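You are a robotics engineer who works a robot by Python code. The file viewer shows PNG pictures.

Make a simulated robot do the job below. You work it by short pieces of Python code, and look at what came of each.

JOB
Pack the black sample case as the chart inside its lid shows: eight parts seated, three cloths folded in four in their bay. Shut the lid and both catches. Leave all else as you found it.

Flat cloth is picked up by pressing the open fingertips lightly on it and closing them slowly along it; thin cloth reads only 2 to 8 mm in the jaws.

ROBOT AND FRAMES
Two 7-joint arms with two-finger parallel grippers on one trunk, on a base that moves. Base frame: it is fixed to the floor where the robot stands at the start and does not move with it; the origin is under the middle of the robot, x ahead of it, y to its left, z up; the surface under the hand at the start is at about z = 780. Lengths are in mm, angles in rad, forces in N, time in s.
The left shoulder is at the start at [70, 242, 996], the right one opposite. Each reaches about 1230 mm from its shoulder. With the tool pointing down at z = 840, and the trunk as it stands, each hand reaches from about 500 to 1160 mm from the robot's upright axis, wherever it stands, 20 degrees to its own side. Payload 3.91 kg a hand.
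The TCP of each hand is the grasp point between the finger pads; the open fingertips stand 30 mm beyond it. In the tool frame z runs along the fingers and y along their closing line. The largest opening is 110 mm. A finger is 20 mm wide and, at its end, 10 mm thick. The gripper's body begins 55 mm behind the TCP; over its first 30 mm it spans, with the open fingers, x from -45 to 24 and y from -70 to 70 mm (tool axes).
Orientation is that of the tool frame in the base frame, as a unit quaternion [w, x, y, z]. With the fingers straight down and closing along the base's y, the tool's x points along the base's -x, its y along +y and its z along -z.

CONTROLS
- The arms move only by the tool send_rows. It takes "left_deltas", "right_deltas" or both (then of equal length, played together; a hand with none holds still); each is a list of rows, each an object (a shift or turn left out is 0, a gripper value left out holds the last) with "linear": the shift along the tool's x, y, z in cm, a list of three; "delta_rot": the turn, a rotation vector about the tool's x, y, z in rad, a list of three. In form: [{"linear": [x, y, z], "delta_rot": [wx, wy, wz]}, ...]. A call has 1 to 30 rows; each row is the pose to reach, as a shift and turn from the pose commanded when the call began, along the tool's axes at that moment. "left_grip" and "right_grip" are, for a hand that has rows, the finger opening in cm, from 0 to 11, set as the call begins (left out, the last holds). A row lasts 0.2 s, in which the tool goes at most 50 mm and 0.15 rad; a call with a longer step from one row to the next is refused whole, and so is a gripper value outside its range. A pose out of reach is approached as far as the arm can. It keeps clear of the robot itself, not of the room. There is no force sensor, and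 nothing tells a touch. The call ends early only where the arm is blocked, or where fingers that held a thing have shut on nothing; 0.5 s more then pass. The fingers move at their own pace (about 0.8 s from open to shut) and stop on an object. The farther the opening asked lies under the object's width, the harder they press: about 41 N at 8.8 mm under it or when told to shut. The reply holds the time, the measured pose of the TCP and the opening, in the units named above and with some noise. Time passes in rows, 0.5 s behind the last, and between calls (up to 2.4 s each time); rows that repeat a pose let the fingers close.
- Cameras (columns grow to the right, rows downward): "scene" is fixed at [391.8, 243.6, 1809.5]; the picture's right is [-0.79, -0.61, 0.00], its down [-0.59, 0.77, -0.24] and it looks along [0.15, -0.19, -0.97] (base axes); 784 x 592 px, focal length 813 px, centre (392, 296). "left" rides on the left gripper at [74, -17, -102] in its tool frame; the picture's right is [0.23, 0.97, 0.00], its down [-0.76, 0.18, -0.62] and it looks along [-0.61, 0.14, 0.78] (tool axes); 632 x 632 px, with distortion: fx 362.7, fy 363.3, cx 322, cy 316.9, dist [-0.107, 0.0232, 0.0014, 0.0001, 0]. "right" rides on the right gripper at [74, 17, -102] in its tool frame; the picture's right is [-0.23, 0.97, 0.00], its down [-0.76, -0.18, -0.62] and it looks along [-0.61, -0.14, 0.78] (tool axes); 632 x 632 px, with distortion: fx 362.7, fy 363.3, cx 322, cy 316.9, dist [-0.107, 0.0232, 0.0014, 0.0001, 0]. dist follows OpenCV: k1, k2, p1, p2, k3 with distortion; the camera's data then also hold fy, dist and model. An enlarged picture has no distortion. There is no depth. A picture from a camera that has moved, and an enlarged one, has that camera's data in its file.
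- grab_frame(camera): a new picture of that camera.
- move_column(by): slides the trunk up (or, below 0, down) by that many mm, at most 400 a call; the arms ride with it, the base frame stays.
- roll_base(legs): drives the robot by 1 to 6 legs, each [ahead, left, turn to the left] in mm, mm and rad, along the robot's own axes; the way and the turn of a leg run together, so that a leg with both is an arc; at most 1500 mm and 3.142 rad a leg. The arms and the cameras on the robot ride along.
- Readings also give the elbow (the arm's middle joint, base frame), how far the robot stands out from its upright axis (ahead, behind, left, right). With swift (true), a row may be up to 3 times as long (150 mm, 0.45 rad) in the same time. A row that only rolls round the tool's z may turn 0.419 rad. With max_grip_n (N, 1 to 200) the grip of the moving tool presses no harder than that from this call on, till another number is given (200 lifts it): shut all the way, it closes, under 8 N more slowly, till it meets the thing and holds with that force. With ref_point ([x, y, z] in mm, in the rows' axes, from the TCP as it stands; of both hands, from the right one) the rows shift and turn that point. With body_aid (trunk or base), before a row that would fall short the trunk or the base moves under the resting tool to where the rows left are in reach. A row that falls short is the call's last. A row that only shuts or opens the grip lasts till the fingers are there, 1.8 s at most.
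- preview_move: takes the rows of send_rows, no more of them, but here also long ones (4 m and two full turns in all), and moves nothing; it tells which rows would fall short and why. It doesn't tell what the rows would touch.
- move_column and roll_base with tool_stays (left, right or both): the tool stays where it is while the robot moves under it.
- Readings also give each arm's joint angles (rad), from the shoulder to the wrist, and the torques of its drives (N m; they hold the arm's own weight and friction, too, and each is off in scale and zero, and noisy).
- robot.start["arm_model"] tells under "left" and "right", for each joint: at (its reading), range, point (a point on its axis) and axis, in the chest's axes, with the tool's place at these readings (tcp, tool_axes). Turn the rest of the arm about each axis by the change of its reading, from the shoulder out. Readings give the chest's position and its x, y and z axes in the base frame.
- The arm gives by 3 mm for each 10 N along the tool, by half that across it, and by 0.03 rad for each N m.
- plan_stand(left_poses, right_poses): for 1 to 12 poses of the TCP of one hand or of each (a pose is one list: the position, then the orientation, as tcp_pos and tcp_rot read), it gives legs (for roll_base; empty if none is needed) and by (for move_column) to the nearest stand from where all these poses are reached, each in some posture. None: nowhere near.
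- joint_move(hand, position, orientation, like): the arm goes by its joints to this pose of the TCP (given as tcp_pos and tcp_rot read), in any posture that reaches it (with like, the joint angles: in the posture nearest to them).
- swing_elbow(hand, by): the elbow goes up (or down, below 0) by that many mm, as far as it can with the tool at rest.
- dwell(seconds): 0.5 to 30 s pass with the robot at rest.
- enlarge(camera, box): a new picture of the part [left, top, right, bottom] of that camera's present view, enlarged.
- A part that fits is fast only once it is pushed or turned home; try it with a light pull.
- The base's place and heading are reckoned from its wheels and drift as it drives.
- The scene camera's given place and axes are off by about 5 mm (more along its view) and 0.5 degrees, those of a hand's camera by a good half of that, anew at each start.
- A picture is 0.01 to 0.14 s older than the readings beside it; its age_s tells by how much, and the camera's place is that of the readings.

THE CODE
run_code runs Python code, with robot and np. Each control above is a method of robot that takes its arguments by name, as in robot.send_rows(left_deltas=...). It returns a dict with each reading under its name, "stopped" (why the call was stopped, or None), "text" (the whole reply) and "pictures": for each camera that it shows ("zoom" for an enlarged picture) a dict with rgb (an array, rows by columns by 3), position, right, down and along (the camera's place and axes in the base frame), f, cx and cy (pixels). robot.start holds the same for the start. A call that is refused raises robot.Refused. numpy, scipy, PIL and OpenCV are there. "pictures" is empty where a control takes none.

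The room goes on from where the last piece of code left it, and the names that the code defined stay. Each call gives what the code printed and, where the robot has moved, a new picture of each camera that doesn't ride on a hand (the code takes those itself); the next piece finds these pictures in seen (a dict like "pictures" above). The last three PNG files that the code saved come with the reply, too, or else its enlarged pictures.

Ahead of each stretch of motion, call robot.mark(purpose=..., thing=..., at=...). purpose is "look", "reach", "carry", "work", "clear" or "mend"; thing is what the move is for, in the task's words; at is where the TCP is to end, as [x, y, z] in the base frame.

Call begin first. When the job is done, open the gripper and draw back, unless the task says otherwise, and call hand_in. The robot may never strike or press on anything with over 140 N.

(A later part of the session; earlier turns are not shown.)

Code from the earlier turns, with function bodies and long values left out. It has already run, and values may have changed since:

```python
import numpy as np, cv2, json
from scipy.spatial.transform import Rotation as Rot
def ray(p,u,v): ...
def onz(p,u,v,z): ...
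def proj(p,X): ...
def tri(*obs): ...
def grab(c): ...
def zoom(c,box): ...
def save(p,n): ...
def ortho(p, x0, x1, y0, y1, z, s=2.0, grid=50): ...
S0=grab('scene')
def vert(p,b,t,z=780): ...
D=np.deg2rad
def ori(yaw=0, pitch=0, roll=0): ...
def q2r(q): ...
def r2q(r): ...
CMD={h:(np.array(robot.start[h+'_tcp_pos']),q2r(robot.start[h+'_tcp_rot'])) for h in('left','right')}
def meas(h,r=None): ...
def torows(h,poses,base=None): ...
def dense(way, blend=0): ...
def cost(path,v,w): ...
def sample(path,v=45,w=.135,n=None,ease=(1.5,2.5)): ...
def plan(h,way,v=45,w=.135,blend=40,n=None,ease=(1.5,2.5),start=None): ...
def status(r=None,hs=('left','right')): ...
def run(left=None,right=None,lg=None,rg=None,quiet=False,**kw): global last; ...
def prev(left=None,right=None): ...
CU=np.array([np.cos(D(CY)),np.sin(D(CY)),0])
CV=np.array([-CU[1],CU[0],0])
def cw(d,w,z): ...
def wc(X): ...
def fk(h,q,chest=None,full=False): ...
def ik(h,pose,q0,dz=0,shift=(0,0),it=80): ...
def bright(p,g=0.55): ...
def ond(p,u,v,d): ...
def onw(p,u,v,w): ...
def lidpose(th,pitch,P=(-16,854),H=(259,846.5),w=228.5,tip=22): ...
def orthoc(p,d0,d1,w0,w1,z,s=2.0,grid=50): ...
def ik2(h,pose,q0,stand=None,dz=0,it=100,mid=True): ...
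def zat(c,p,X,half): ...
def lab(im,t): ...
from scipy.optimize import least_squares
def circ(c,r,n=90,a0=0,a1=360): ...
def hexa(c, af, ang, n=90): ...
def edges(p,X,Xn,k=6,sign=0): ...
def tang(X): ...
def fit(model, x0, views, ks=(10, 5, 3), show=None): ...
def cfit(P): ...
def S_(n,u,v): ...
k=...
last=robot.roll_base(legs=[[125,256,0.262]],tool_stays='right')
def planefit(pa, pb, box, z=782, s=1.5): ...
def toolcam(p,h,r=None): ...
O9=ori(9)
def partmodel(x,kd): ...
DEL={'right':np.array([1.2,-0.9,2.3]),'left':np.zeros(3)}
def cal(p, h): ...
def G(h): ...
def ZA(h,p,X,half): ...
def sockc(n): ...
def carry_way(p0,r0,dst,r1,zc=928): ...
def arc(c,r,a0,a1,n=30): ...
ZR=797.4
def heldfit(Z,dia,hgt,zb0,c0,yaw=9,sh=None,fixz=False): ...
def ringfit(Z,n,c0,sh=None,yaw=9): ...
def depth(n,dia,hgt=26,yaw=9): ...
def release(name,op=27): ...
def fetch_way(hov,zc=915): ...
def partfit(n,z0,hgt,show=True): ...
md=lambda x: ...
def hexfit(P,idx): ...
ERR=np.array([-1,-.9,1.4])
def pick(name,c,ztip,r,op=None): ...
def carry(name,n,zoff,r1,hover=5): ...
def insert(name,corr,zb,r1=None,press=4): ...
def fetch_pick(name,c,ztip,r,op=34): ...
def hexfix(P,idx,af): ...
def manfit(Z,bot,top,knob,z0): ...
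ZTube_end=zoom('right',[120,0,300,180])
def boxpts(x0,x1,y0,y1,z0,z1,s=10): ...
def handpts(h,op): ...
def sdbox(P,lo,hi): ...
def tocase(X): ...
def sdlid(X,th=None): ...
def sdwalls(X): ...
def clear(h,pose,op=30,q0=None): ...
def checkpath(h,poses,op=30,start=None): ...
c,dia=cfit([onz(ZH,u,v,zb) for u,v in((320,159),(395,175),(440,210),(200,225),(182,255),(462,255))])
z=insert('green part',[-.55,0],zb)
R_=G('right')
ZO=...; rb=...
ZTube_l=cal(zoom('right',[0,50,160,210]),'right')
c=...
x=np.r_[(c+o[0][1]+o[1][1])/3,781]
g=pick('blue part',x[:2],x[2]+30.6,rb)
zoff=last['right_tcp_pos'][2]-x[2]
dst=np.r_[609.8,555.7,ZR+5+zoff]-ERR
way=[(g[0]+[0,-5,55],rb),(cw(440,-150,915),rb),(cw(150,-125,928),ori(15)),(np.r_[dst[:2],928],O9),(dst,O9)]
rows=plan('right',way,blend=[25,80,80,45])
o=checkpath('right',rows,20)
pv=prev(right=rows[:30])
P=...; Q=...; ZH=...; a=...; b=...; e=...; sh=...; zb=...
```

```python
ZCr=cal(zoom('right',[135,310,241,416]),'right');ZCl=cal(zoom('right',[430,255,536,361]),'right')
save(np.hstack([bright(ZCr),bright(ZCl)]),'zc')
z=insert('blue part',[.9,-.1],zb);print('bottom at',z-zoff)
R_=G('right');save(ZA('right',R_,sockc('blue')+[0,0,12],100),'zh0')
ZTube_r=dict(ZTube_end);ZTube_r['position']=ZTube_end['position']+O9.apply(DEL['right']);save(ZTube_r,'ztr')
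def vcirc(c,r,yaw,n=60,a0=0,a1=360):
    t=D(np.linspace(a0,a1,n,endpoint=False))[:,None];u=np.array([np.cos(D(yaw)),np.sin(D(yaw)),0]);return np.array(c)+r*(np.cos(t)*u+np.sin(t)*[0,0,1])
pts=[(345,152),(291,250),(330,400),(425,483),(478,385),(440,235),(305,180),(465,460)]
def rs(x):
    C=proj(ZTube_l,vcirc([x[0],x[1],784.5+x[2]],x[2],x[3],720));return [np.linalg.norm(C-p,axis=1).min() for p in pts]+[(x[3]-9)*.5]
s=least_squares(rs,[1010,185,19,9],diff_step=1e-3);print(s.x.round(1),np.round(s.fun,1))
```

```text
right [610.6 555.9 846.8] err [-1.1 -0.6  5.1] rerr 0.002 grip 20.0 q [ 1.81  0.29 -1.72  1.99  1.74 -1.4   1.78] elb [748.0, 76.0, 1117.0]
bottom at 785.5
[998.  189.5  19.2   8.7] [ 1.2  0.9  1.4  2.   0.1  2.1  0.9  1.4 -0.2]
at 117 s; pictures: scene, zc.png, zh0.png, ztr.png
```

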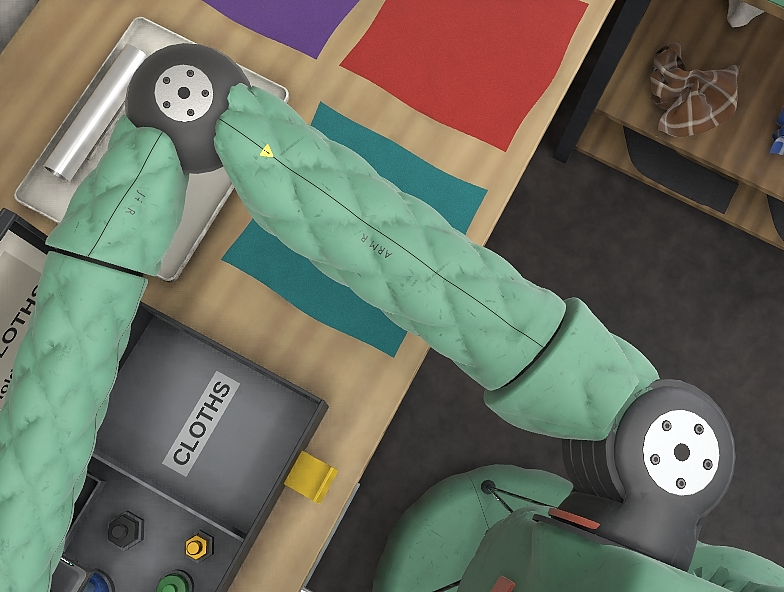

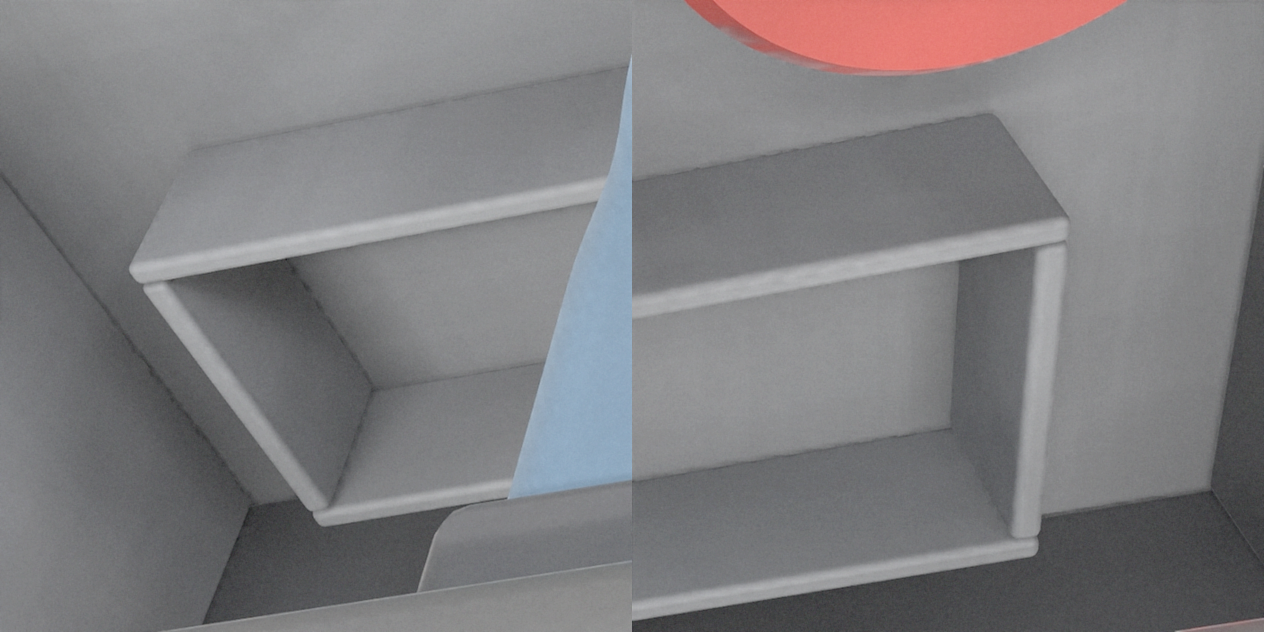

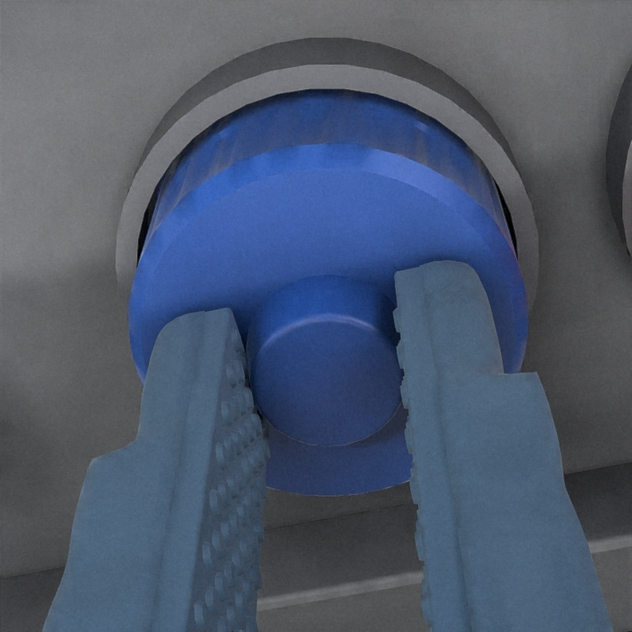

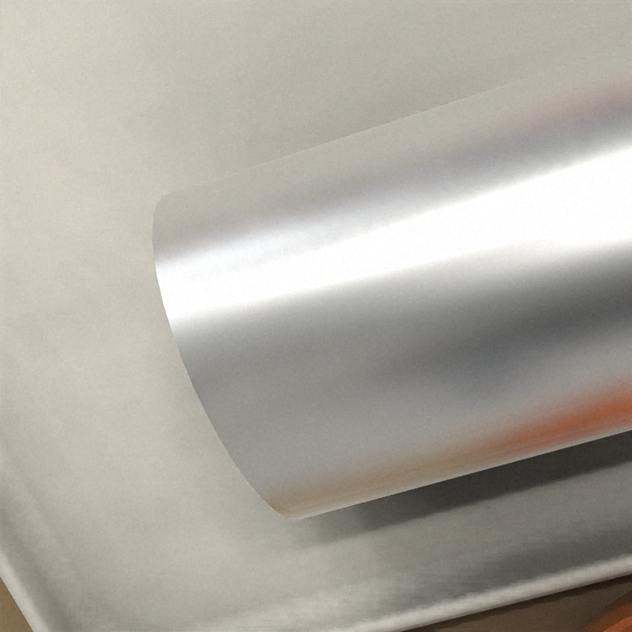

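```python
TL=s.x.copy()
pts=[(165,195),(153,235),(165,305),(195,385),(235,460),(280,513)]
def rs2(x):
    C=proj(ZTube_r,vcirc([x[0],x[1],784.5+19.2],19.2,9,1440));return [np.linalg.norm(C-p,axis=1).min() for p in pts]
s2=least_squares(rs2,[1030,-10],diff_step=1e-4);print(s2.x.round(1),np.round(s2.fun,1),'len',np.linalg.norm(s2.x-TL[:2]),'yaw',np.degrees(np.arctan2(*(TL[:2]-s2.x)[::-1]))-90)
print(vert(ZCr,(374,389),(329,507),785.4),vert(ZCl,(950-632,428),(1010-632,536),785.4),vert(ZCl,(992-632,112),(1069-632,217),785.4))
for zc in(804,805):
    Cn=[onz(ZCr,166,281,zc),onz(ZCr,329,507,zc),onz(ZCl,1035-632,248,zc),onz(ZCl,1010-632,536,zc)]
    print(zc,[wc(c) for c in Cn],np.mean(Cn,0).round(1),np.linalg.norm(Cn[0]-Cn[2]),np.linalg.norm(Cn[1]-Cn[3]),np.linalg.norm(Cn[0]-Cn[1]),np.degrees(np.arctan2(*(Cn[2]+Cn[3]-Cn[0]-Cn[1])[1::-1]))-90)
CR=np.mean(Cn,0)
for yaw in(99,-81):
  for tilt in(0,10,15,20,25):
    r=Rot.from_rotvec(-CV*D(tilt))*ori(yaw);tp=np.r_[CR[:2],805]-r.apply([0,0,27]);print(yaw,tilt,clear('right',(tp,r),46))
```

```text
[1029.9   -7.7] [0.9 1.2 1.2 0.4 1.  0.8] len 199.85426842484088 yaw 9.199438608542607
(array([724.5, 454.7, 785.4]), array([724.4, 454.5, 804.5])) (array([691.1, 657.2, 785.4]), array([691.1, 657.3, 803.6])) (array([648. , 652.4, 785.4]), array([647.9, 652.5, 804.7]))
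804 [array([197.4, 213.8, 804. ]), array([237.3, 213.4, 804. ]), array([197.5, 419.2, 804. ]), array([236.9, 419.2, 804. ])] [688.3 552.4 804. ] 205.3338959393673 205.78121818875096 39.904237210598836 9.534189739647744
805 [array([196.6, 214.7, 805. ]), array([236.2, 214.3, 805. ]), array([196.7, 418.7, 805. ]), array([235.9, 418.8, 805. ])] [687.3 552.5 805. ] 204.04895291096076 204.49347589720676 39.6545235860017 9.534189739647772
99 0 {'lid': -8, 'arm': 11, 'wall': -2, 'e': np.float64(0.0), 'q': [1.71, 0.33, -1.68, 1.86, 1.68, -1.47, 0.06]}
99 10 {'lid': -2, 'arm': 43, 'wall': -3, 'e': np.float64(0.0), 'q': [1.78, 0.32, -1.74, 1.93, 1.54, -1.42, 0.15]}
99 15 {'lid': 7, 'arm': 53, 'wall': 0, 'e': np.float64(0.001), 'q': [1.81, 0.31, -1.78, 1.97, 1.47, -1.41, 0.21]}
99 20 {'lid': 16, 'arm': 61, 'wall': 3, 'e': np.float64(0.0), 'q': [1.84, 0.29, -1.82, 2.0, 1.39, -1.39, 0.27]}
99 25 {'lid': 18, 'arm': 70, 'wall': 3, 'e': np.float64(0.0), 'q': [1.87, 0.28, -1.86, 2.03, 1.32, -1.38, 0.33]}
-81 0 {'lid': -8, 'arm': 11, 'wall': -2, 'e': np.float64(0.001), 'q': [2.22, 0.12, -2.25, 1.86, 2.17, -0.93, 2.99]}
-81 10 {'lid': -2, 'arm': 48, 'wall': -3, 'e': np.float64(0.0), 'q': [2.44, -0.09, -2.46, 1.93, 2.27, -0.63, 2.98]}
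-81 15 {'lid': 7, 'arm': 36, 'wall': 0, 'e': np.float64(0.106), 'q': [1.12, 0.24, -1.08, 1.96, 0.96, -2.01, 3.0]}
-81 20 {'lid': 16, 'arm': 43, 'wall': 3, 'e': np.float64(0.099), 'q': [1.11, 0.24, -1.09, 1.99, 0.87, -2.01, 3.0]}
-81 25 {'lid': 18, 'arm': 50, 'wall': 3, 'e': np.float64(0.091), 'q': [1.1, 0.24, -1.11, 2.03, 0.78, -2.01, 3.0]}
at 117 s; pictures: none, as the robot has not moved
```

```python
release('blue part',30)
TC=np.r_[(TL[:2]+s2.x)/2,803.7];TV=np.r_[TL[:2]-s2.x,0];TV/=np.linalg.norm(TV)
rt=ori(99.2);gt=TC-25*TV+[0,0,27.3]
p,r=CMD['right'];hov=(gt+[0,0,35]-ERR,rt)
way=[(np.r_[p[:2],915],r),(cw(150,-140,915),ori(55)),(hov[0]+[-15,0,35],rt),hov]
rows=plan('right',way,blend=[35,90,40]);o=checkpath('right',rows,62);pv=prev(right=rows[:30])
if o[:,:2].min()>20 and 'every row' in pv['text']:
    robot.mark(purpose='reach',thing='tube',at=hov[0].tolist())
    # keep the fingers narrow till they are above the case's parts
    run(right=rows,rg=56)
    R17=G('right');im=R17['rgb'].copy()
    for e_ in(-100,100,0): 
        for u,v in proj(R17,vcirc(TC+TV*e_,19.2,9.2)): cv2.circle(im,(int(u),int(v)),1,(255,0,255),-1)
    save(im,'r')
```

```text
rows 21 min lid/arm/wall [61. 59. 38.] at [8 0 8] ik 0.001 q end [ 1.74  0.98 -1.7   1.53  1.66 -1.58 -0.92]
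every row is in reach
right [1018.    66.1  866. ] err [-0.9 -1.   1.4] rerr 0.003 grip 56.0 q [ 1.72  0.99 -1.67  1.55  1.65 -1.6  -0.91] elb [645.0, -278.0, 1042.0]
at 122 s; pictures: scene, r.png
```

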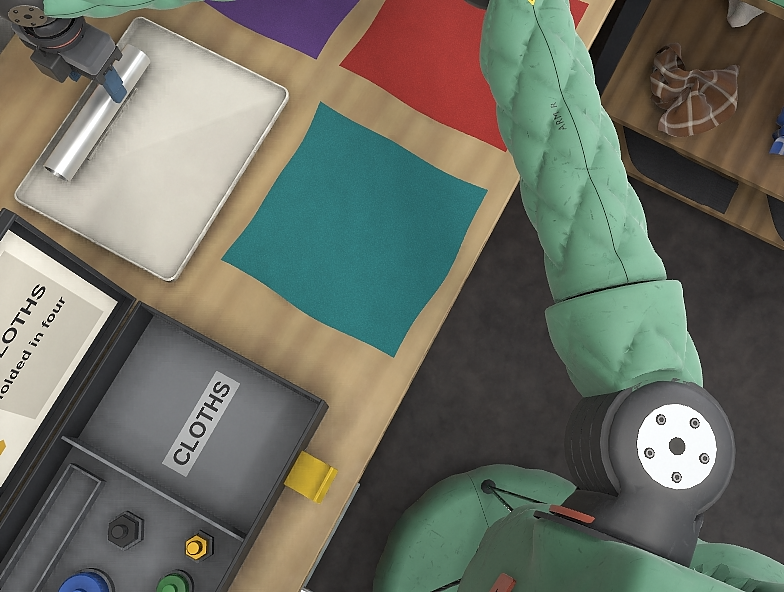

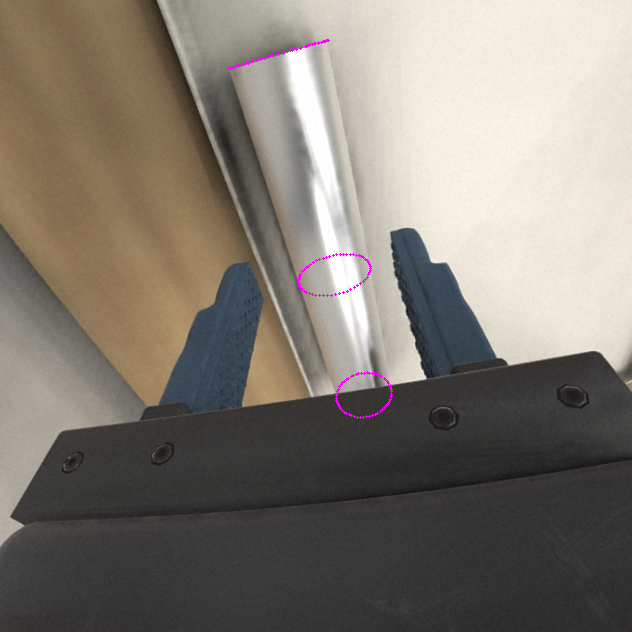

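```python
g=(gt-ERR,rt)
robot.mark(purpose='reach',thing='tube',at=g[0].tolist())
run(right=plan('right',[g],v=25),quiet=True);run(right=[g],rg=0,max_grip_n=35)
RGt=G('right');P,Q=meas('right');tin=Q.inv().apply(TC-P);print(tin)
CR=np.array([687.8,552.4,804.4])
def tubepose(c,tilt,yaw=99.5):
    r=Rot.from_rotvec(-CV*D(tilt))*ori(yaw);return (np.array(c)-r.apply([tin[0],0,tin[2]])-ERR,r)
dst=tubepose(CR+[0,0,25],20)
way=[(g[0]+[0,0,50],rt),tubepose(cw(150,-170,895),8),tubepose(cw(165,316,895),20),tubepose(CR-CU*12+[0,0,62],20),dst]
rows=plan('right',way,blend=[25,70,40,15]);o=checkpath('right',rows,38);pv=prev(right=rows[:30])
tp=np.vstack([vcirc([0,0,0],19,0,16)+[0,y,0] for y in range(-100,101,20)])[:,[1,0,2]]+tin
print('tube clearance',min(sdlid(r.apply(tp)+p).min() for p,r in rows),min(sdwalls(r.apply(tp)+p).min() for p,r in rows))
if 33<last['right_grip_width']<40 and o[:,:2].min()>12 and 'every row' in pv['text']:
    robot.mark(purpose='carry',thing='tube',at=dst[0].tolist())
    run(right=rows)
    R18=G('right');save(R18,'r');ZH=ZA('right',R18,CR-CV*98+[0,0,10],90);save(ZH,'zh')
```

```text
right [1018.5   66.7  831. ] err [-0.4 -0.4  1.4] rerr 0.004 grip 36.8 q [ 1.71  0.99 -1.7   1.56  1.64 -1.55 -0.9 ] elb [646.0, -277.0, 1032.0]
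[-24.69161578   0.59299348  27.23794377]
rows 22 min lid/arm/wall [17. 60.  5.] at [21 21 21] ik 0.001 q end [ 1.78  0.35 -1.7   2.03  1.38 -1.5   0.21]
every row is in reach
tube clearance 29.49551943475727 14.636671655190156
right [682.4 527.7 855.1] err [-1.3  0.3  1.5] rerr 0.003 grip 36.8 q [ 1.8   0.37 -1.7   2.05  1.39 -1.5   0.23] elb [750.0, 34.0, 1101.0]
at 129 s; pictures: scene, r.png, zh.png
```

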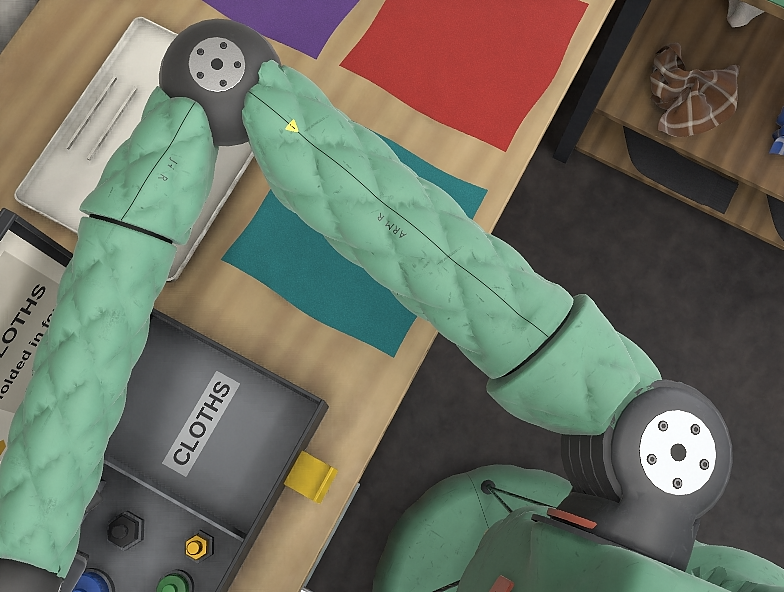

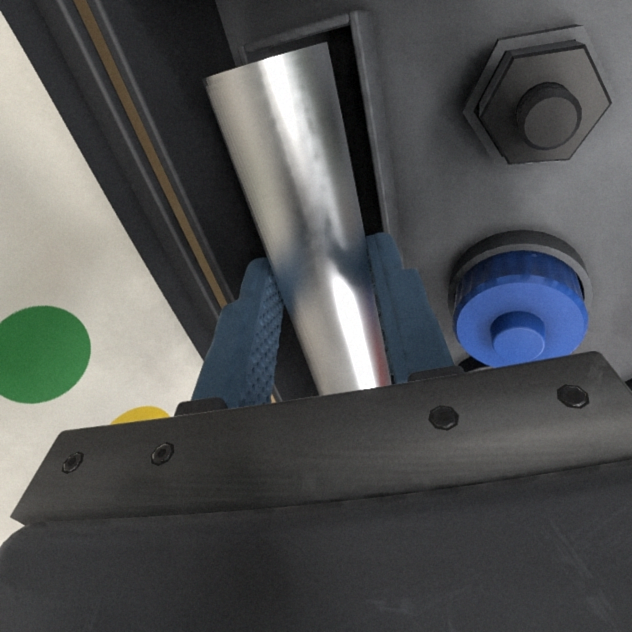

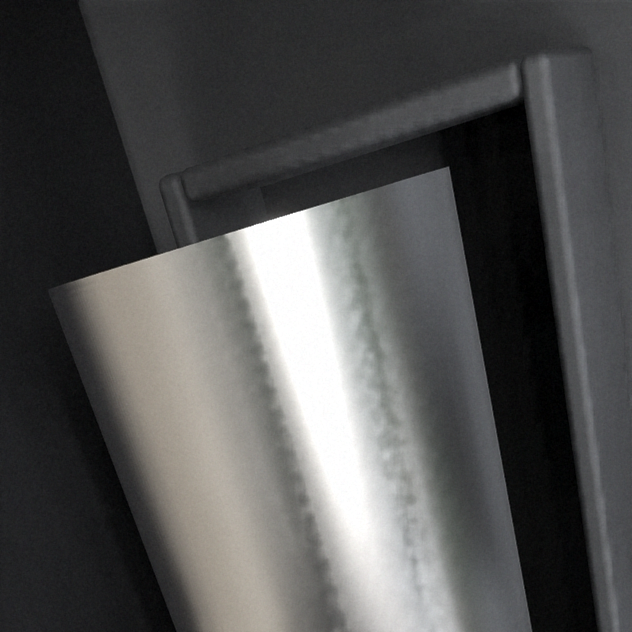

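```python
P,Q=meas('right');tc=P+Q.apply([tin[0],0,tin[2]]);print('tube centre',wc(tc),'cradle',wc(CR))
print('cradle inner corners',wc(onz(ZH,189,200,804.5)),wc(onz(ZH,524,100,804.5)),'wall',wc(onz(ZH,598,630,804.5)),wc(onz(R18,385,232,804.5)))
a_,b_=ray(ZH,50,290),ray(ZH,449,167);mid=a_[1]+b_[1];mid/=np.linalg.norm(mid);half=np.arccos(a_[1]@b_[1])/2
print('tube end',wc(a_[0]+mid*19.1/np.sin(half)),wc(a_[0]+mid*(tc[2]-a_[0][2])/mid[2]))
```

```text
tube centre [216.8 317.6 829.5] cradle [216.8 316.5 804.4]
cradle inner corners [237.2 214.4 804.5] [197.1 215.  804.5] wall [197.1 267.9 804.5] [196.4 291.2 804.5]
tube end [217.3 218.5 830.2] [217.7 218.5 829.5]
at 129 s; pictures: none, as the robot has not moved
```

```python
p,r=CMD['right'];c=-CV*1.7
robot.mark(purpose='carry',thing='tube',at=(p+c+[0,0,-13.5]).tolist())
run(right=[(p+c+[0,0,-dz],r) for dz in(2,7,11.5,13.5)])
robot.mark(purpose='clear',thing='tube',at=(p+c+[0,0,-13.5]).tolist())
run(right=[CMD['right']],rg=43)
R19=G('right');save(R19,'r');ZH=ZA('right',R19,CR-CV*98+[0,0,5],90);save(ZH,'zh')
```

```text
right [683.1 524.8 842.3] err [-0.9 -0.9  2.2] rerr 0.004 grip 36.8 q [ 1.78  0.37 -1.71  2.06  1.37 -1.5   0.23] elb [752.0, 32.0, 1093.0]
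right [682.6 525.3 842.2] err [-1.4 -0.4  2.1] rerr 0.007 grip 42.8 q [ 1.78  0.37 -1.71  2.05  1.37 -1.5   0.23] elb [752.0, 33.0, 1093.0]
at 131 s; pictures: scene, r.png, zh.png
```

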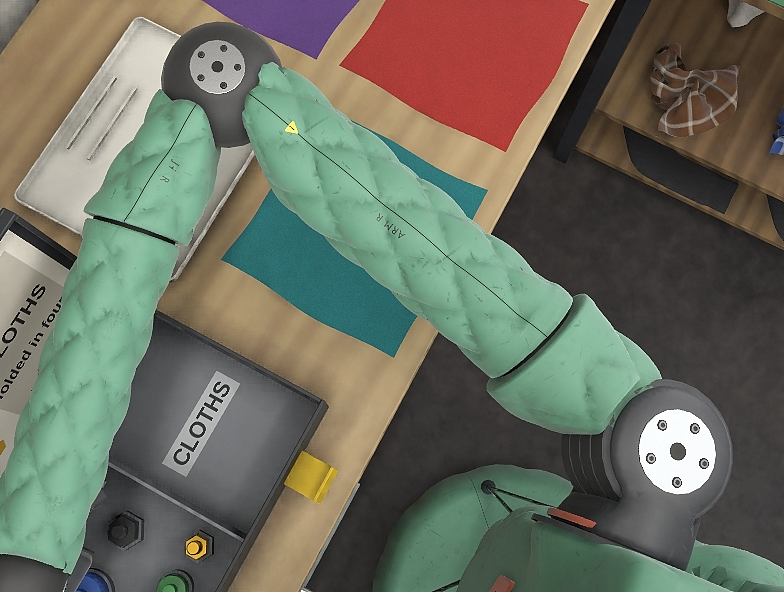

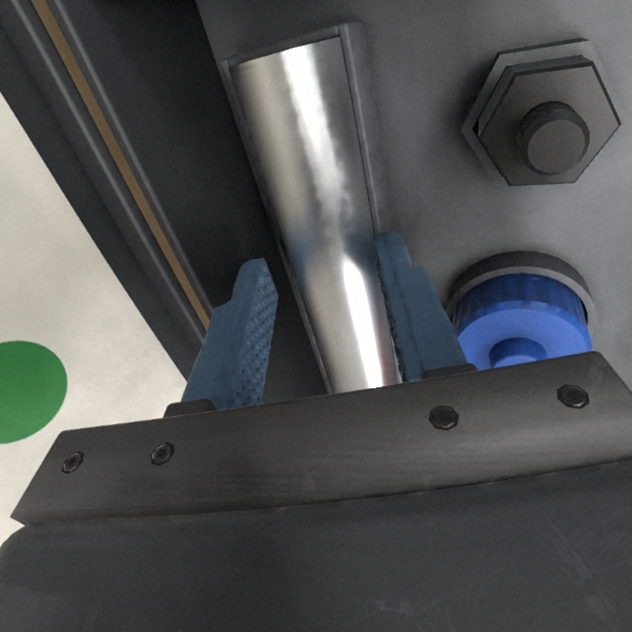

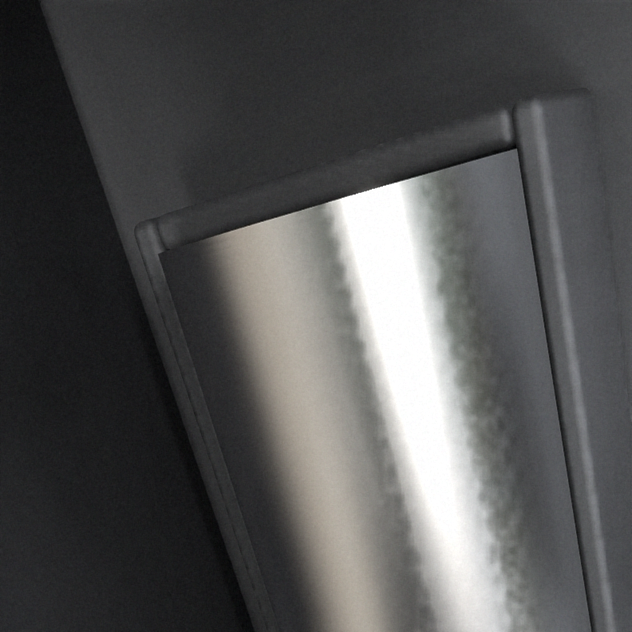

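```python
a_,b_=ray(ZH,158,255),ray(ZH,517,149);mid=a_[1]+b_[1];mid/=np.linalg.norm(mid);half=np.arccos(a_[1]@b_[1])/2
print('tube end',wc(a_[0]+mid*19.1/np.sin(half)))
CL={'teal':[(500,101),(538,-156),(760,136),(799,-122)],'red':[(553,-216),(590,-475),(812,-182),(846,-437)],'purple':[(843,-166),(878,-422),(1105,-130),(1140,-388)]}
for n,c in CL.items(): print(n,[wc([*p,780])[:2] for p in c])
def tl(yaw,tilt): return Rot.from_rotvec(-CV*D(tilt))*ori(yaw)
qL=np.array(last['left_joint angles']);qR=np.array([1.8,1.0,-1.7,2,1.7,-1.57,-.5])
def teststand(st,n,dz=0):
    c=np.array(CL[n],float);print(n,st,dz)
    for h,i,yaw,q0,sg in(('left',0,-81,qL,-1),('right',1,99,qR,1)):
        q=q0
        for j,(dd,z,t) in enumerate(((25,811,0),(130,920,-10),(255,820,-25))):
            p=np.r_[c[i],z]+CU*dd+CV*sg*20
            q,e,pts=ik2(h,(p,tl(yaw,t)),q,st,dz);print('   ',h,j,round(e,3),q.round(2),pts[3].round(0))
for st,n in(((10,-200,9),'teal'),((50,-330,9),'teal'),((50,-330,9),'red'),((50,-450,9),'red'),((170,-440,9),'purple')): teststand(st,n)
```

```text
tube end [218.2 215.4 800.6]
teal [array([-42.9, -97.8]), array([ -47.9, -357.5]), array([ 219.3, -106.1]), array([ 215.2, -367. ])]
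red [array([ -43. , -419.2]), array([ -49.2, -680.7]), array([ 218.1, -428.4]), array([ 209.5, -685.5])]
purple [array([ 251.3, -417.7]), array([ 243.6, -676. ]), array([ 515.7, -425.4]), array([ 507.6, -685.7])]
teal (10, -200, 9) 0
    left 0 0.0 [-1.09  2.22  1.03  2.31  1.69 -1.27 -0.27] [ 295.  504. 1146.]
    left 1 0.0 [-1.04  2.33  1.11  1.98  2.04 -1.47 -0.55] [ 326.  468. 1188.]
    left 2 0.014 [-1.15  2.57  0.9   1.55  2.27 -1.49 -0.86] [ 431.  383. 1171.]
    right 0 0.0 [ 1.72  0.59 -1.72  2.21  1.64 -1.45  0.04] [ 618. -626. 1061.]
    right 1 0.0 [ 1.8   0.55 -1.64  1.89  1.94 -1.61 -0.23] [ 619. -604. 1103.]
    right 2 0.0 [ 1.64  0.41 -1.7   1.46  2.03 -1.71 -0.52] [ 649. -531. 1030.]
teal (50, -330, 9) 0
    left 0 0.0 [-1.03  1.91  0.96  2.34  1.64 -1.39 -0.53] [ 188.  442. 1090.]
    left 1 0.0 [-0.97  2.1   1.04  2.01  1.98 -1.57 -0.71] [ 263.  404. 1154.]
    left 2 0.0 [-1.15  2.36  0.92  1.58  2.15 -1.59 -0.96] [ 399.  331. 1146.]
    right 0 0.0 [ 1.71  0.31 -1.7   2.09  1.65 -1.43  0.19] [ 692. -610. 1068.]
    right 1 0.0 [ 1.77  0.31 -1.6   1.78  1.94 -1.59 -0.1 ] [ 686. -610. 1102.]
    right 2 0.0 [ 1.61  0.21 -1.66  1.36  2.03 -1.7  -0.41] [ 699. -552. 1019.]
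red (50, -330, 9) 0
    left 0 0.068 [-1.15  2.57  1.14  2.26  1.74 -1.17  0.01] [ 470.  249. 1179.]
    left 1 0.068 [-1.15  2.57  1.29  1.96  2.06 -1.41 -0.29] [ 469.  247. 1184.]
    left 2 0.356 [-1.15  2.57  1.05  1.76  2.25 -1.29 -0.61] [ 471.  250. 1176.]
    right 0 0.0 [ 1.73  1.01 -1.75  2.36  1.61 -1.49 -0.23] [ 537. -945. 1041.]
    right 1 0.0 [ 1.83  0.89 -1.68  2.02  1.92 -1.67 -0.43] [ 572. -897. 1089.]
    right 2 0.0 [ 1.69  0.7  -1.75  1.6   1.99 -1.75 -0.67] [ 636. -811. 1040.]
red (50, -450, 9) 0
    left 0 0.0 [-1.12  2.37  1.07  2.29  1.71 -1.23 -0.16] [ 398.  205. 1164.]
    left 1 0.0 [-1.07  2.44  1.15  1.95  2.07 -1.44 -0.47] [ 412.  178. 1197.]
    left 2 0.142 [-1.15  2.57  0.96  1.63  2.26 -1.42 -0.77] [ 471.  132. 1173.]
    right 0 0.0 [ 1.72  0.74 -1.73  2.27  1.63 -1.46 -0.06] [ 624. -949. 1056.]
    right 1 0.0 [ 1.81  0.67 -1.66  1.94  1.94 -1.63 -0.31] [ 634. -916. 1100.]
    right 2 0.0 [ 1.66  0.51 -1.72  1.51  2.02 -1.72 -0.58] [ 675. -836. 1035.]
purple (170, -440, 9) 0
    left 0 0.0 [-1.15  2.48  1.03  1.89  1.82 -1.22 -0.48] [ 562.  176. 1165.]
    left 1 0.047 [-1.15  2.57  1.14  1.53  2.07 -1.49 -0.74] [ 590.  139. 1179.]
    left 2 0.482 [-1.15  2.57  0.94  1.42  2.25 -1.36 -0.94] [ 591.  142. 1173.]
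    right 0 0.0 [ 1.7   0.62 -1.73  1.87  1.65 -1.47 -0.34] [ 774. -880. 1050.]
    right 1 0.0 [ 1.77  0.49 -1.67  1.47  1.89 -1.69 -0.58] [ 791. -812. 1092.]
    right 2 0.0 [ 1.62  0.21 -1.73  0.82  1.96 -1.87 -0.94] [ 818. -664. 1020.]
at 131 s; pictures: none, as the robot has not moved
```

```python
p,r=CMD['right'];up=(cw(95,310,965),ori(99))
way=[(p-r.apply([0,0,55]),r),up];rows=plan('right',way,blend=30);o=checkpath('right',rows,43)
robot.mark(purpose='clear',thing='tube',at=up[0].tolist())
run(right=rows,rg=45)
R20=G('right');save(R20,'r');save(zoom('right',[40,60,400,420]),'z1')
S2=grab('scene');ZR_=zoom('scene',[540,0,784,260]);save(bright(ZR_,.7),'z2')
for z in(0,100,200,400,600): print(z,[onz(S2,u,v,z)[:2].round(0) for u,v in((563,160),(580,152),(783,252),(600,110),(783,197),(765,0),(783,12))])
```

```text
rows 6 min lid/arm/wall [19. 63.  8.] at [0 0 0] ik 0.0 q end [ 1.84  0.32 -1.5   2.04  1.87 -1.59  0.27]
right [568.1 525.1 966.7] err [-0.6 -0.8  1.7] rerr 0.003 grip 45.8 q [ 1.84  0.33 -1.48  2.06  1.87 -1.6   0.28] elb [743.0, 53.0, 1132.0]
0 [array([ 550., -634.]), array([ 529., -676.]), array([  13., -756.]), array([ 553., -797.]), array([  84., -874.]), array([  393., -1304.]), array([  339., -1302.])]
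100 [array([ 541., -585.]), array([ 522., -625.]), array([  34., -701.]), array([ 544., -739.]), array([ 101., -812.]), array([  393., -1218.]), array([  342., -1216.])]
200 [array([ 533., -537.]), array([ 514., -574.]), array([  55., -646.]), array([ 535., -682.]), array([ 118., -750.]), array([  393., -1133.]), array([  345., -1131.])]
400 [array([ 515., -440.]), array([ 499., -473.]), array([  97., -535.]), array([ 518., -567.]), array([ 152., -627.]), array([ 393., -962.]), array([ 351., -960.])]
600 [array([ 498., -343.]), array([ 484., -371.]), array([ 139., -425.]), array([ 500., -452.]), array([ 186., -503.]), array([ 393., -791.]), array([ 357., -789.])]
at 133 s; pictures: scene, r.png, z1.png, z2.png
```

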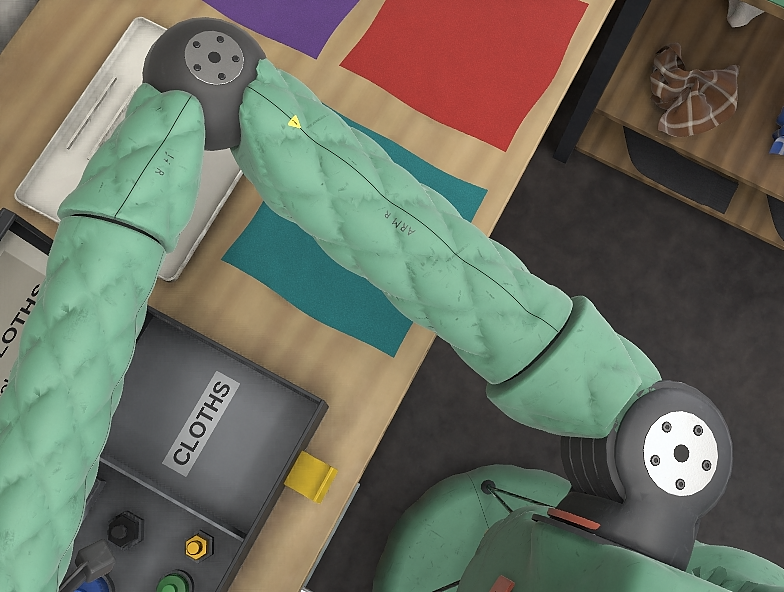

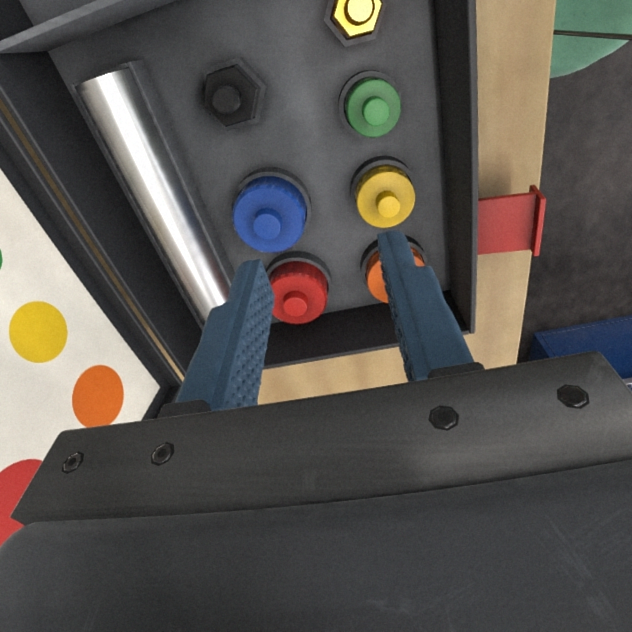

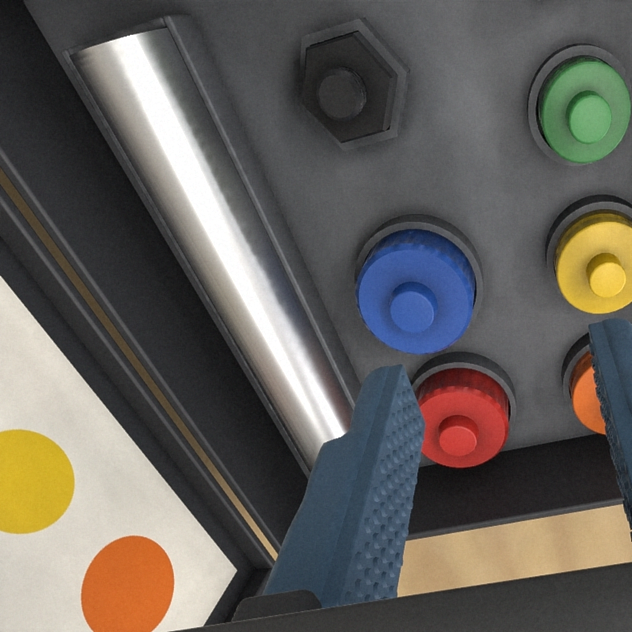

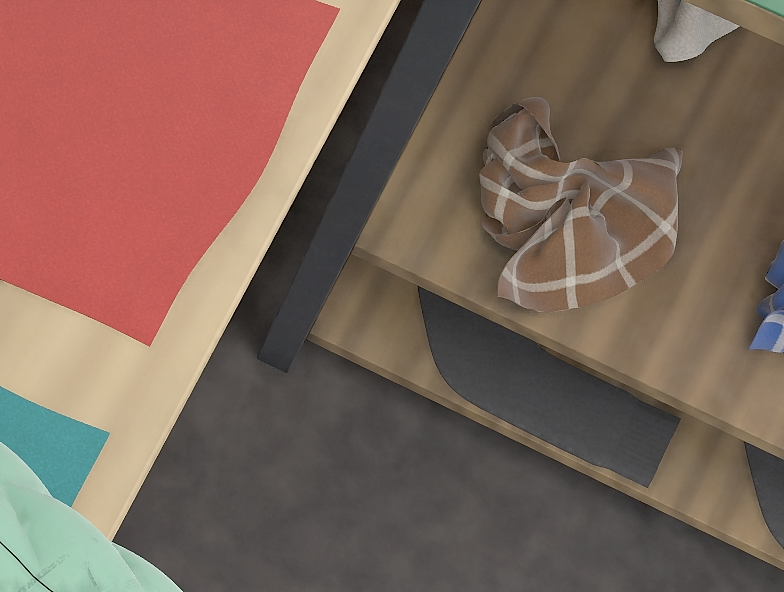

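```python
robot.mark(purpose='reach',thing='teal cloth',at=[518,28,965])
last=robot.roll_base(legs=[[-166,-415,-0.113]]);print(last['text'])
for h in CMD: CMD[h]=meas(h)
R21=G('right');save(R21,'r');L21=G('left');save(L21,'l')
S3=grab('scene');save(zoom('scene',[300,90,500,240]),'z1')
```

```text
clock: 135.9
left_tcp_pos: [384.7, 426.5, 1032.1]
left_tcp_rot: [0.001, -0.127, 0.992, 0.0]
left_grip_width: 100.0
left_joint angles: [-0.667, 1.538, 1.23, 2.224, 1.908, -2.023, 0.794]
left_joint torques: [15.05, 27.43, 13.98, -6.03, -0.24, -0.43, 0.31]
left_elbow: [-20.0, 620.0, 997.0]
right_tcp_pos: [520.8, 34.6, 967.0]
right_tcp_rot: [-0.001, 0.727, -0.687, -0.001]
right_grip_width: 45.8
right_joint angles: [1.847, 0.33, -1.487, 2.059, 1.874, -1.593, 0.283]
right_joint torques: [46.41, -3.49, 19.72, -7.4, 0.46, -0.94, 0.01]
right_elbow: [645.0, -454.0, 1136.0]
trunk travel left (down, up): [-436.0, 504.0]
robot x, y, heading: [16.1, -168.5, 0.164]
stands out: [660.0, 270.0, 870.0, 450.0]
chest position: [24.1, -164.0, 989.9]
chest axes: [[0.9867, 0.1622, -0.0069], [-0.1622, 0.9867, -0.0036], [0.0062, 0.0046, 1.0]]
at 136 s; pictures: scene, r.png, l.png, z1.png
```

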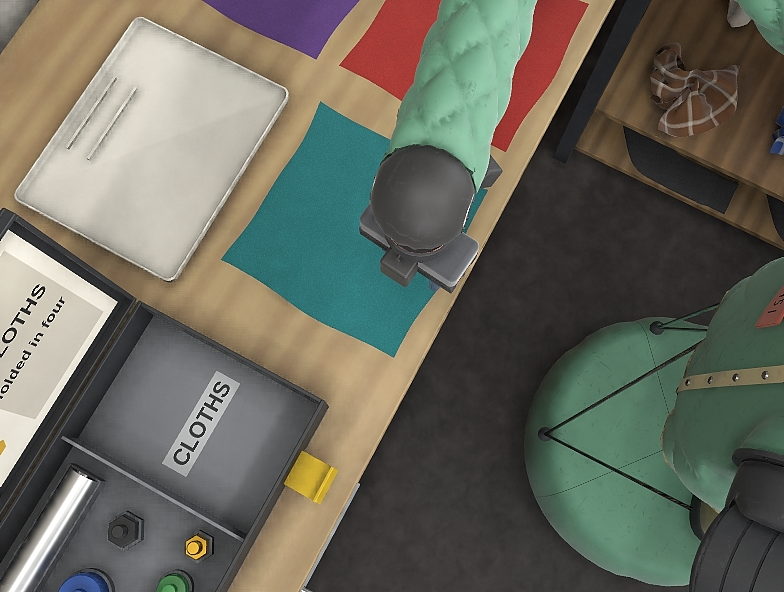

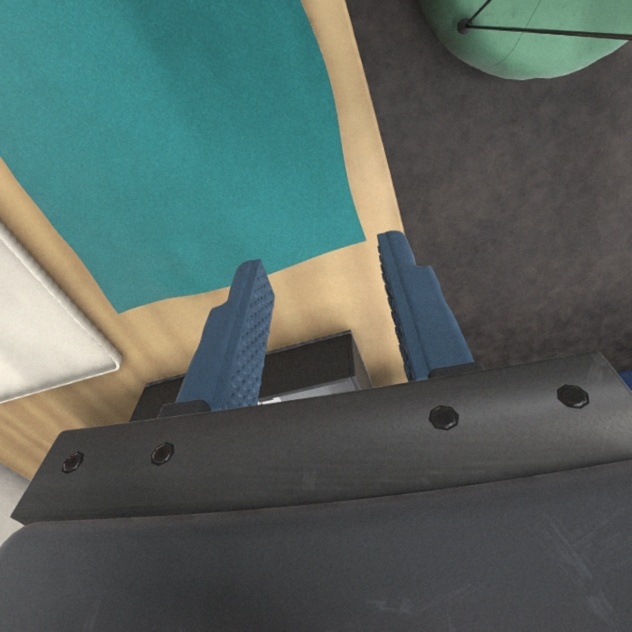

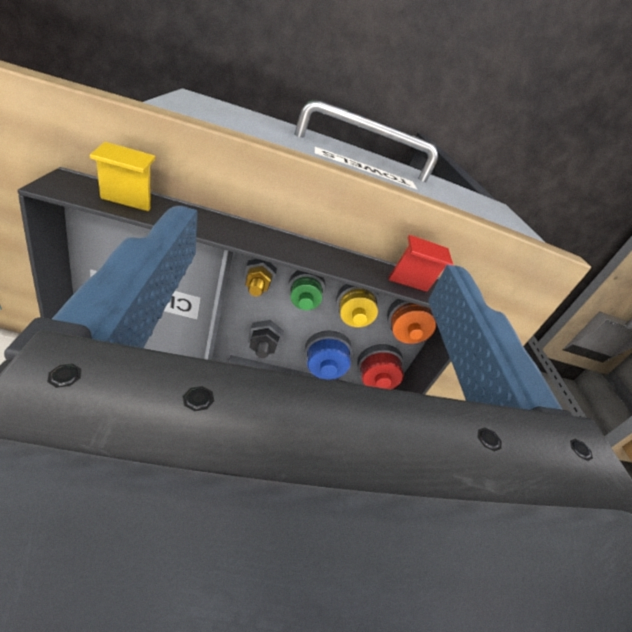

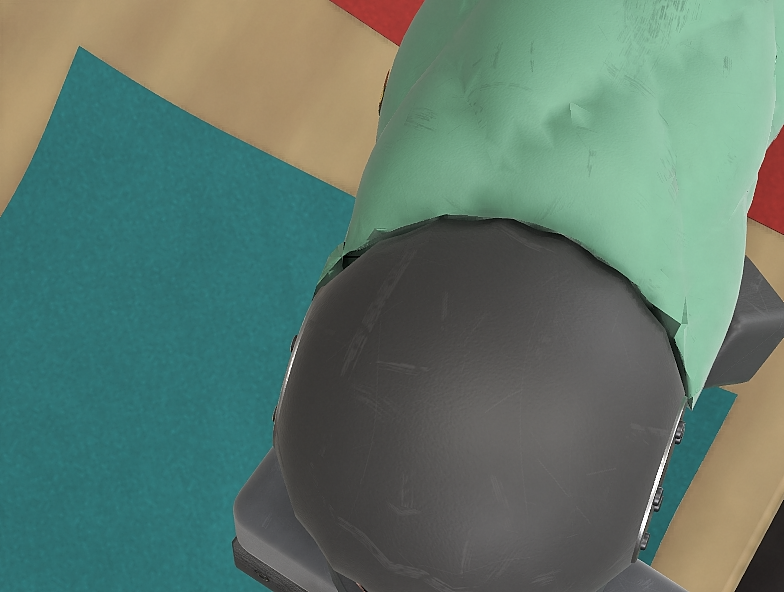

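```python
def hsv(im): return cv2.cvtColor(im,cv2.COLOR_RGB2HSV)
def cmask(im,n):
    H=hsv(cv2.GaussianBlur(im,(3,3),0)).astype(int);h,s,v=H[...,0],H[...,1],H[...,2]
    m={'teal':(h>80)&(h<99)&(s>90),'red':((h<5)|(h>172))&(s>110),'purple':(h>122)&(h<148)&(s>60)}[n]&(v>15)
    return m.astype(np.uint8)
Zc=cal(zoom('right',[230,0,450,260]),'right')
o=orthoc(Zc,-90,60,-300,-70,782,5,0);m=cmask(o,'teal')
e=np.array([np.where(m[:,c])[0].max() if m[:,c].any() else 0 for c in range(m.shape[1])])
import matplotlib;matplotlib.use('Agg');import matplotlib.pyplot as plt
ws=-70-(np.arange(len(e))+.5)/5;ds=60-e/5;k=(e>0)&(ws<-100)
plt.figure(figsize=(11,4));plt.plot(ws[k],ds[k],'.',ms=2);plt.grid();plt.savefig('edge.png');plt.close()
save(orthoc(R21,-100,300,-400,50,782,2.2),'o1')
FaL=toolcam(zoom('left',[140,195,240,295]),'left');FbL=toolcam(zoom('left',[410,250,510,350]),'left');save(np.hstack([FaL['rgb'],FbL['rgb']]),'fing')
print('case FR foot',wc(onz(R21,351,331,780.5)),wc(onz(L21,62,169,780.5)),'teal',wc(onz(R21,366,240,782)),wc(onz(R21,118,313,782)))
print('scene teal',[wc(onz(S0,u,v,782)) for u,v in((394,357),(488,190),(222,259),(321,101))])
```

```text
Traceback (most recent call last):
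  File "code57", line 10, in <module>
    import matplotlib;matplotlib.use('Agg');import matplotlib.pyplot as plt
    ^^^^^^^^^^^^^^^^^
ModuleNotFoundError: No module named 'matplotlib'
at 136 s; pictures: 240_zoom.png
```

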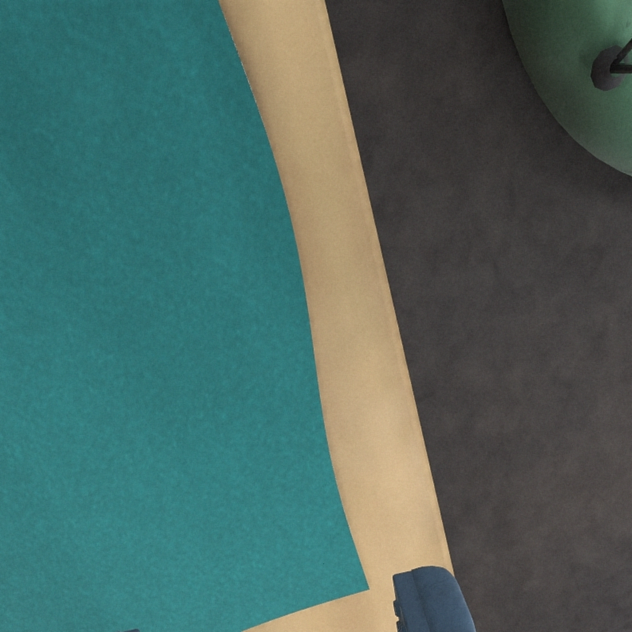

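```python
ws=-70-(np.arange(len(e))+.5)/5;ds=60-e/5;k=(e>0)&(ws<-100)
print(np.c_[ws[k],ds[k]][::25].round(1).tolist())
save(orthoc(R21,-100,300,-400,50,782,2.2),'o1')
FaL=toolcam(zoom('left',[140,195,240,295]),'left');FbL=toolcam(zoom('left',[410,250,510,350]),'left');save(np.hstack([FaL['rgb'],FbL['rgb']]),'fing')
print('case FR foot',wc(onz(R21,351,331,780.5)),wc(onz(L21,62,169,780.5)),'teal',wc(onz(R21,366,240,782)),wc(onz(R21,118,313,782)))
print('scene teal',[wc(onz(S0,u,v,782)) for u,v in((394,357),(488,190),(222,259),(321,101))])
save(zoom('right',[310,190,416,296]),'z1')
```

```text
[[-100.1, -46.0], [-105.1, -45.8], [-110.1, -45.6], [-115.1, -45.6], [-120.1, -45.6], [-125.1, -45.6], [-130.1, -45.6], [-135.1, -45.8], [-140.1, -46.2], [-145.1, -46.6], [-150.1, -47.0], [-155.1, -47.6], [-160.1, -48.2], [-165.1, -48.8], [-170.1, -49.8], [-175.1, -50.6], [-180.1, -51.4], [-185.1, -52.0], [-190.1, -52.8], [-195.1, -53.6], [-200.1, -54.2], [-205.1, -54.8], [-210.1, -55.2], [-215.1, -55.6], [-220.1, -55.8], [-225.1, -56.0], [-230.1, -55.8], [-235.1, -55.6], [-240.1, -55.4], [-245.1, -55.0], [-250.1, -54.6], [-255.1, -54.2], [-260.1, -53.6], [-265.1, -53.2], [-270.1, -46.6], [-275.1, -32.6], [-280.1, -18.4], [-285.1, -4.2]]
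case FR foot [ -4.2   5.5 780.5] [ -4.3   2.6 780.5] teal [-46.5 -91.1 782. ] [214.2 -98.7 782. ]
scene teal [array([-44.4, -98. , 782. ]), array([ -49.1, -358.5,  782. ]), array([ 217.1, -106.7,  782. ]), array([ 213.8, -367.5,  782. ])]
at 136 s; pictures: o1.png, fing.png, z1.png
```

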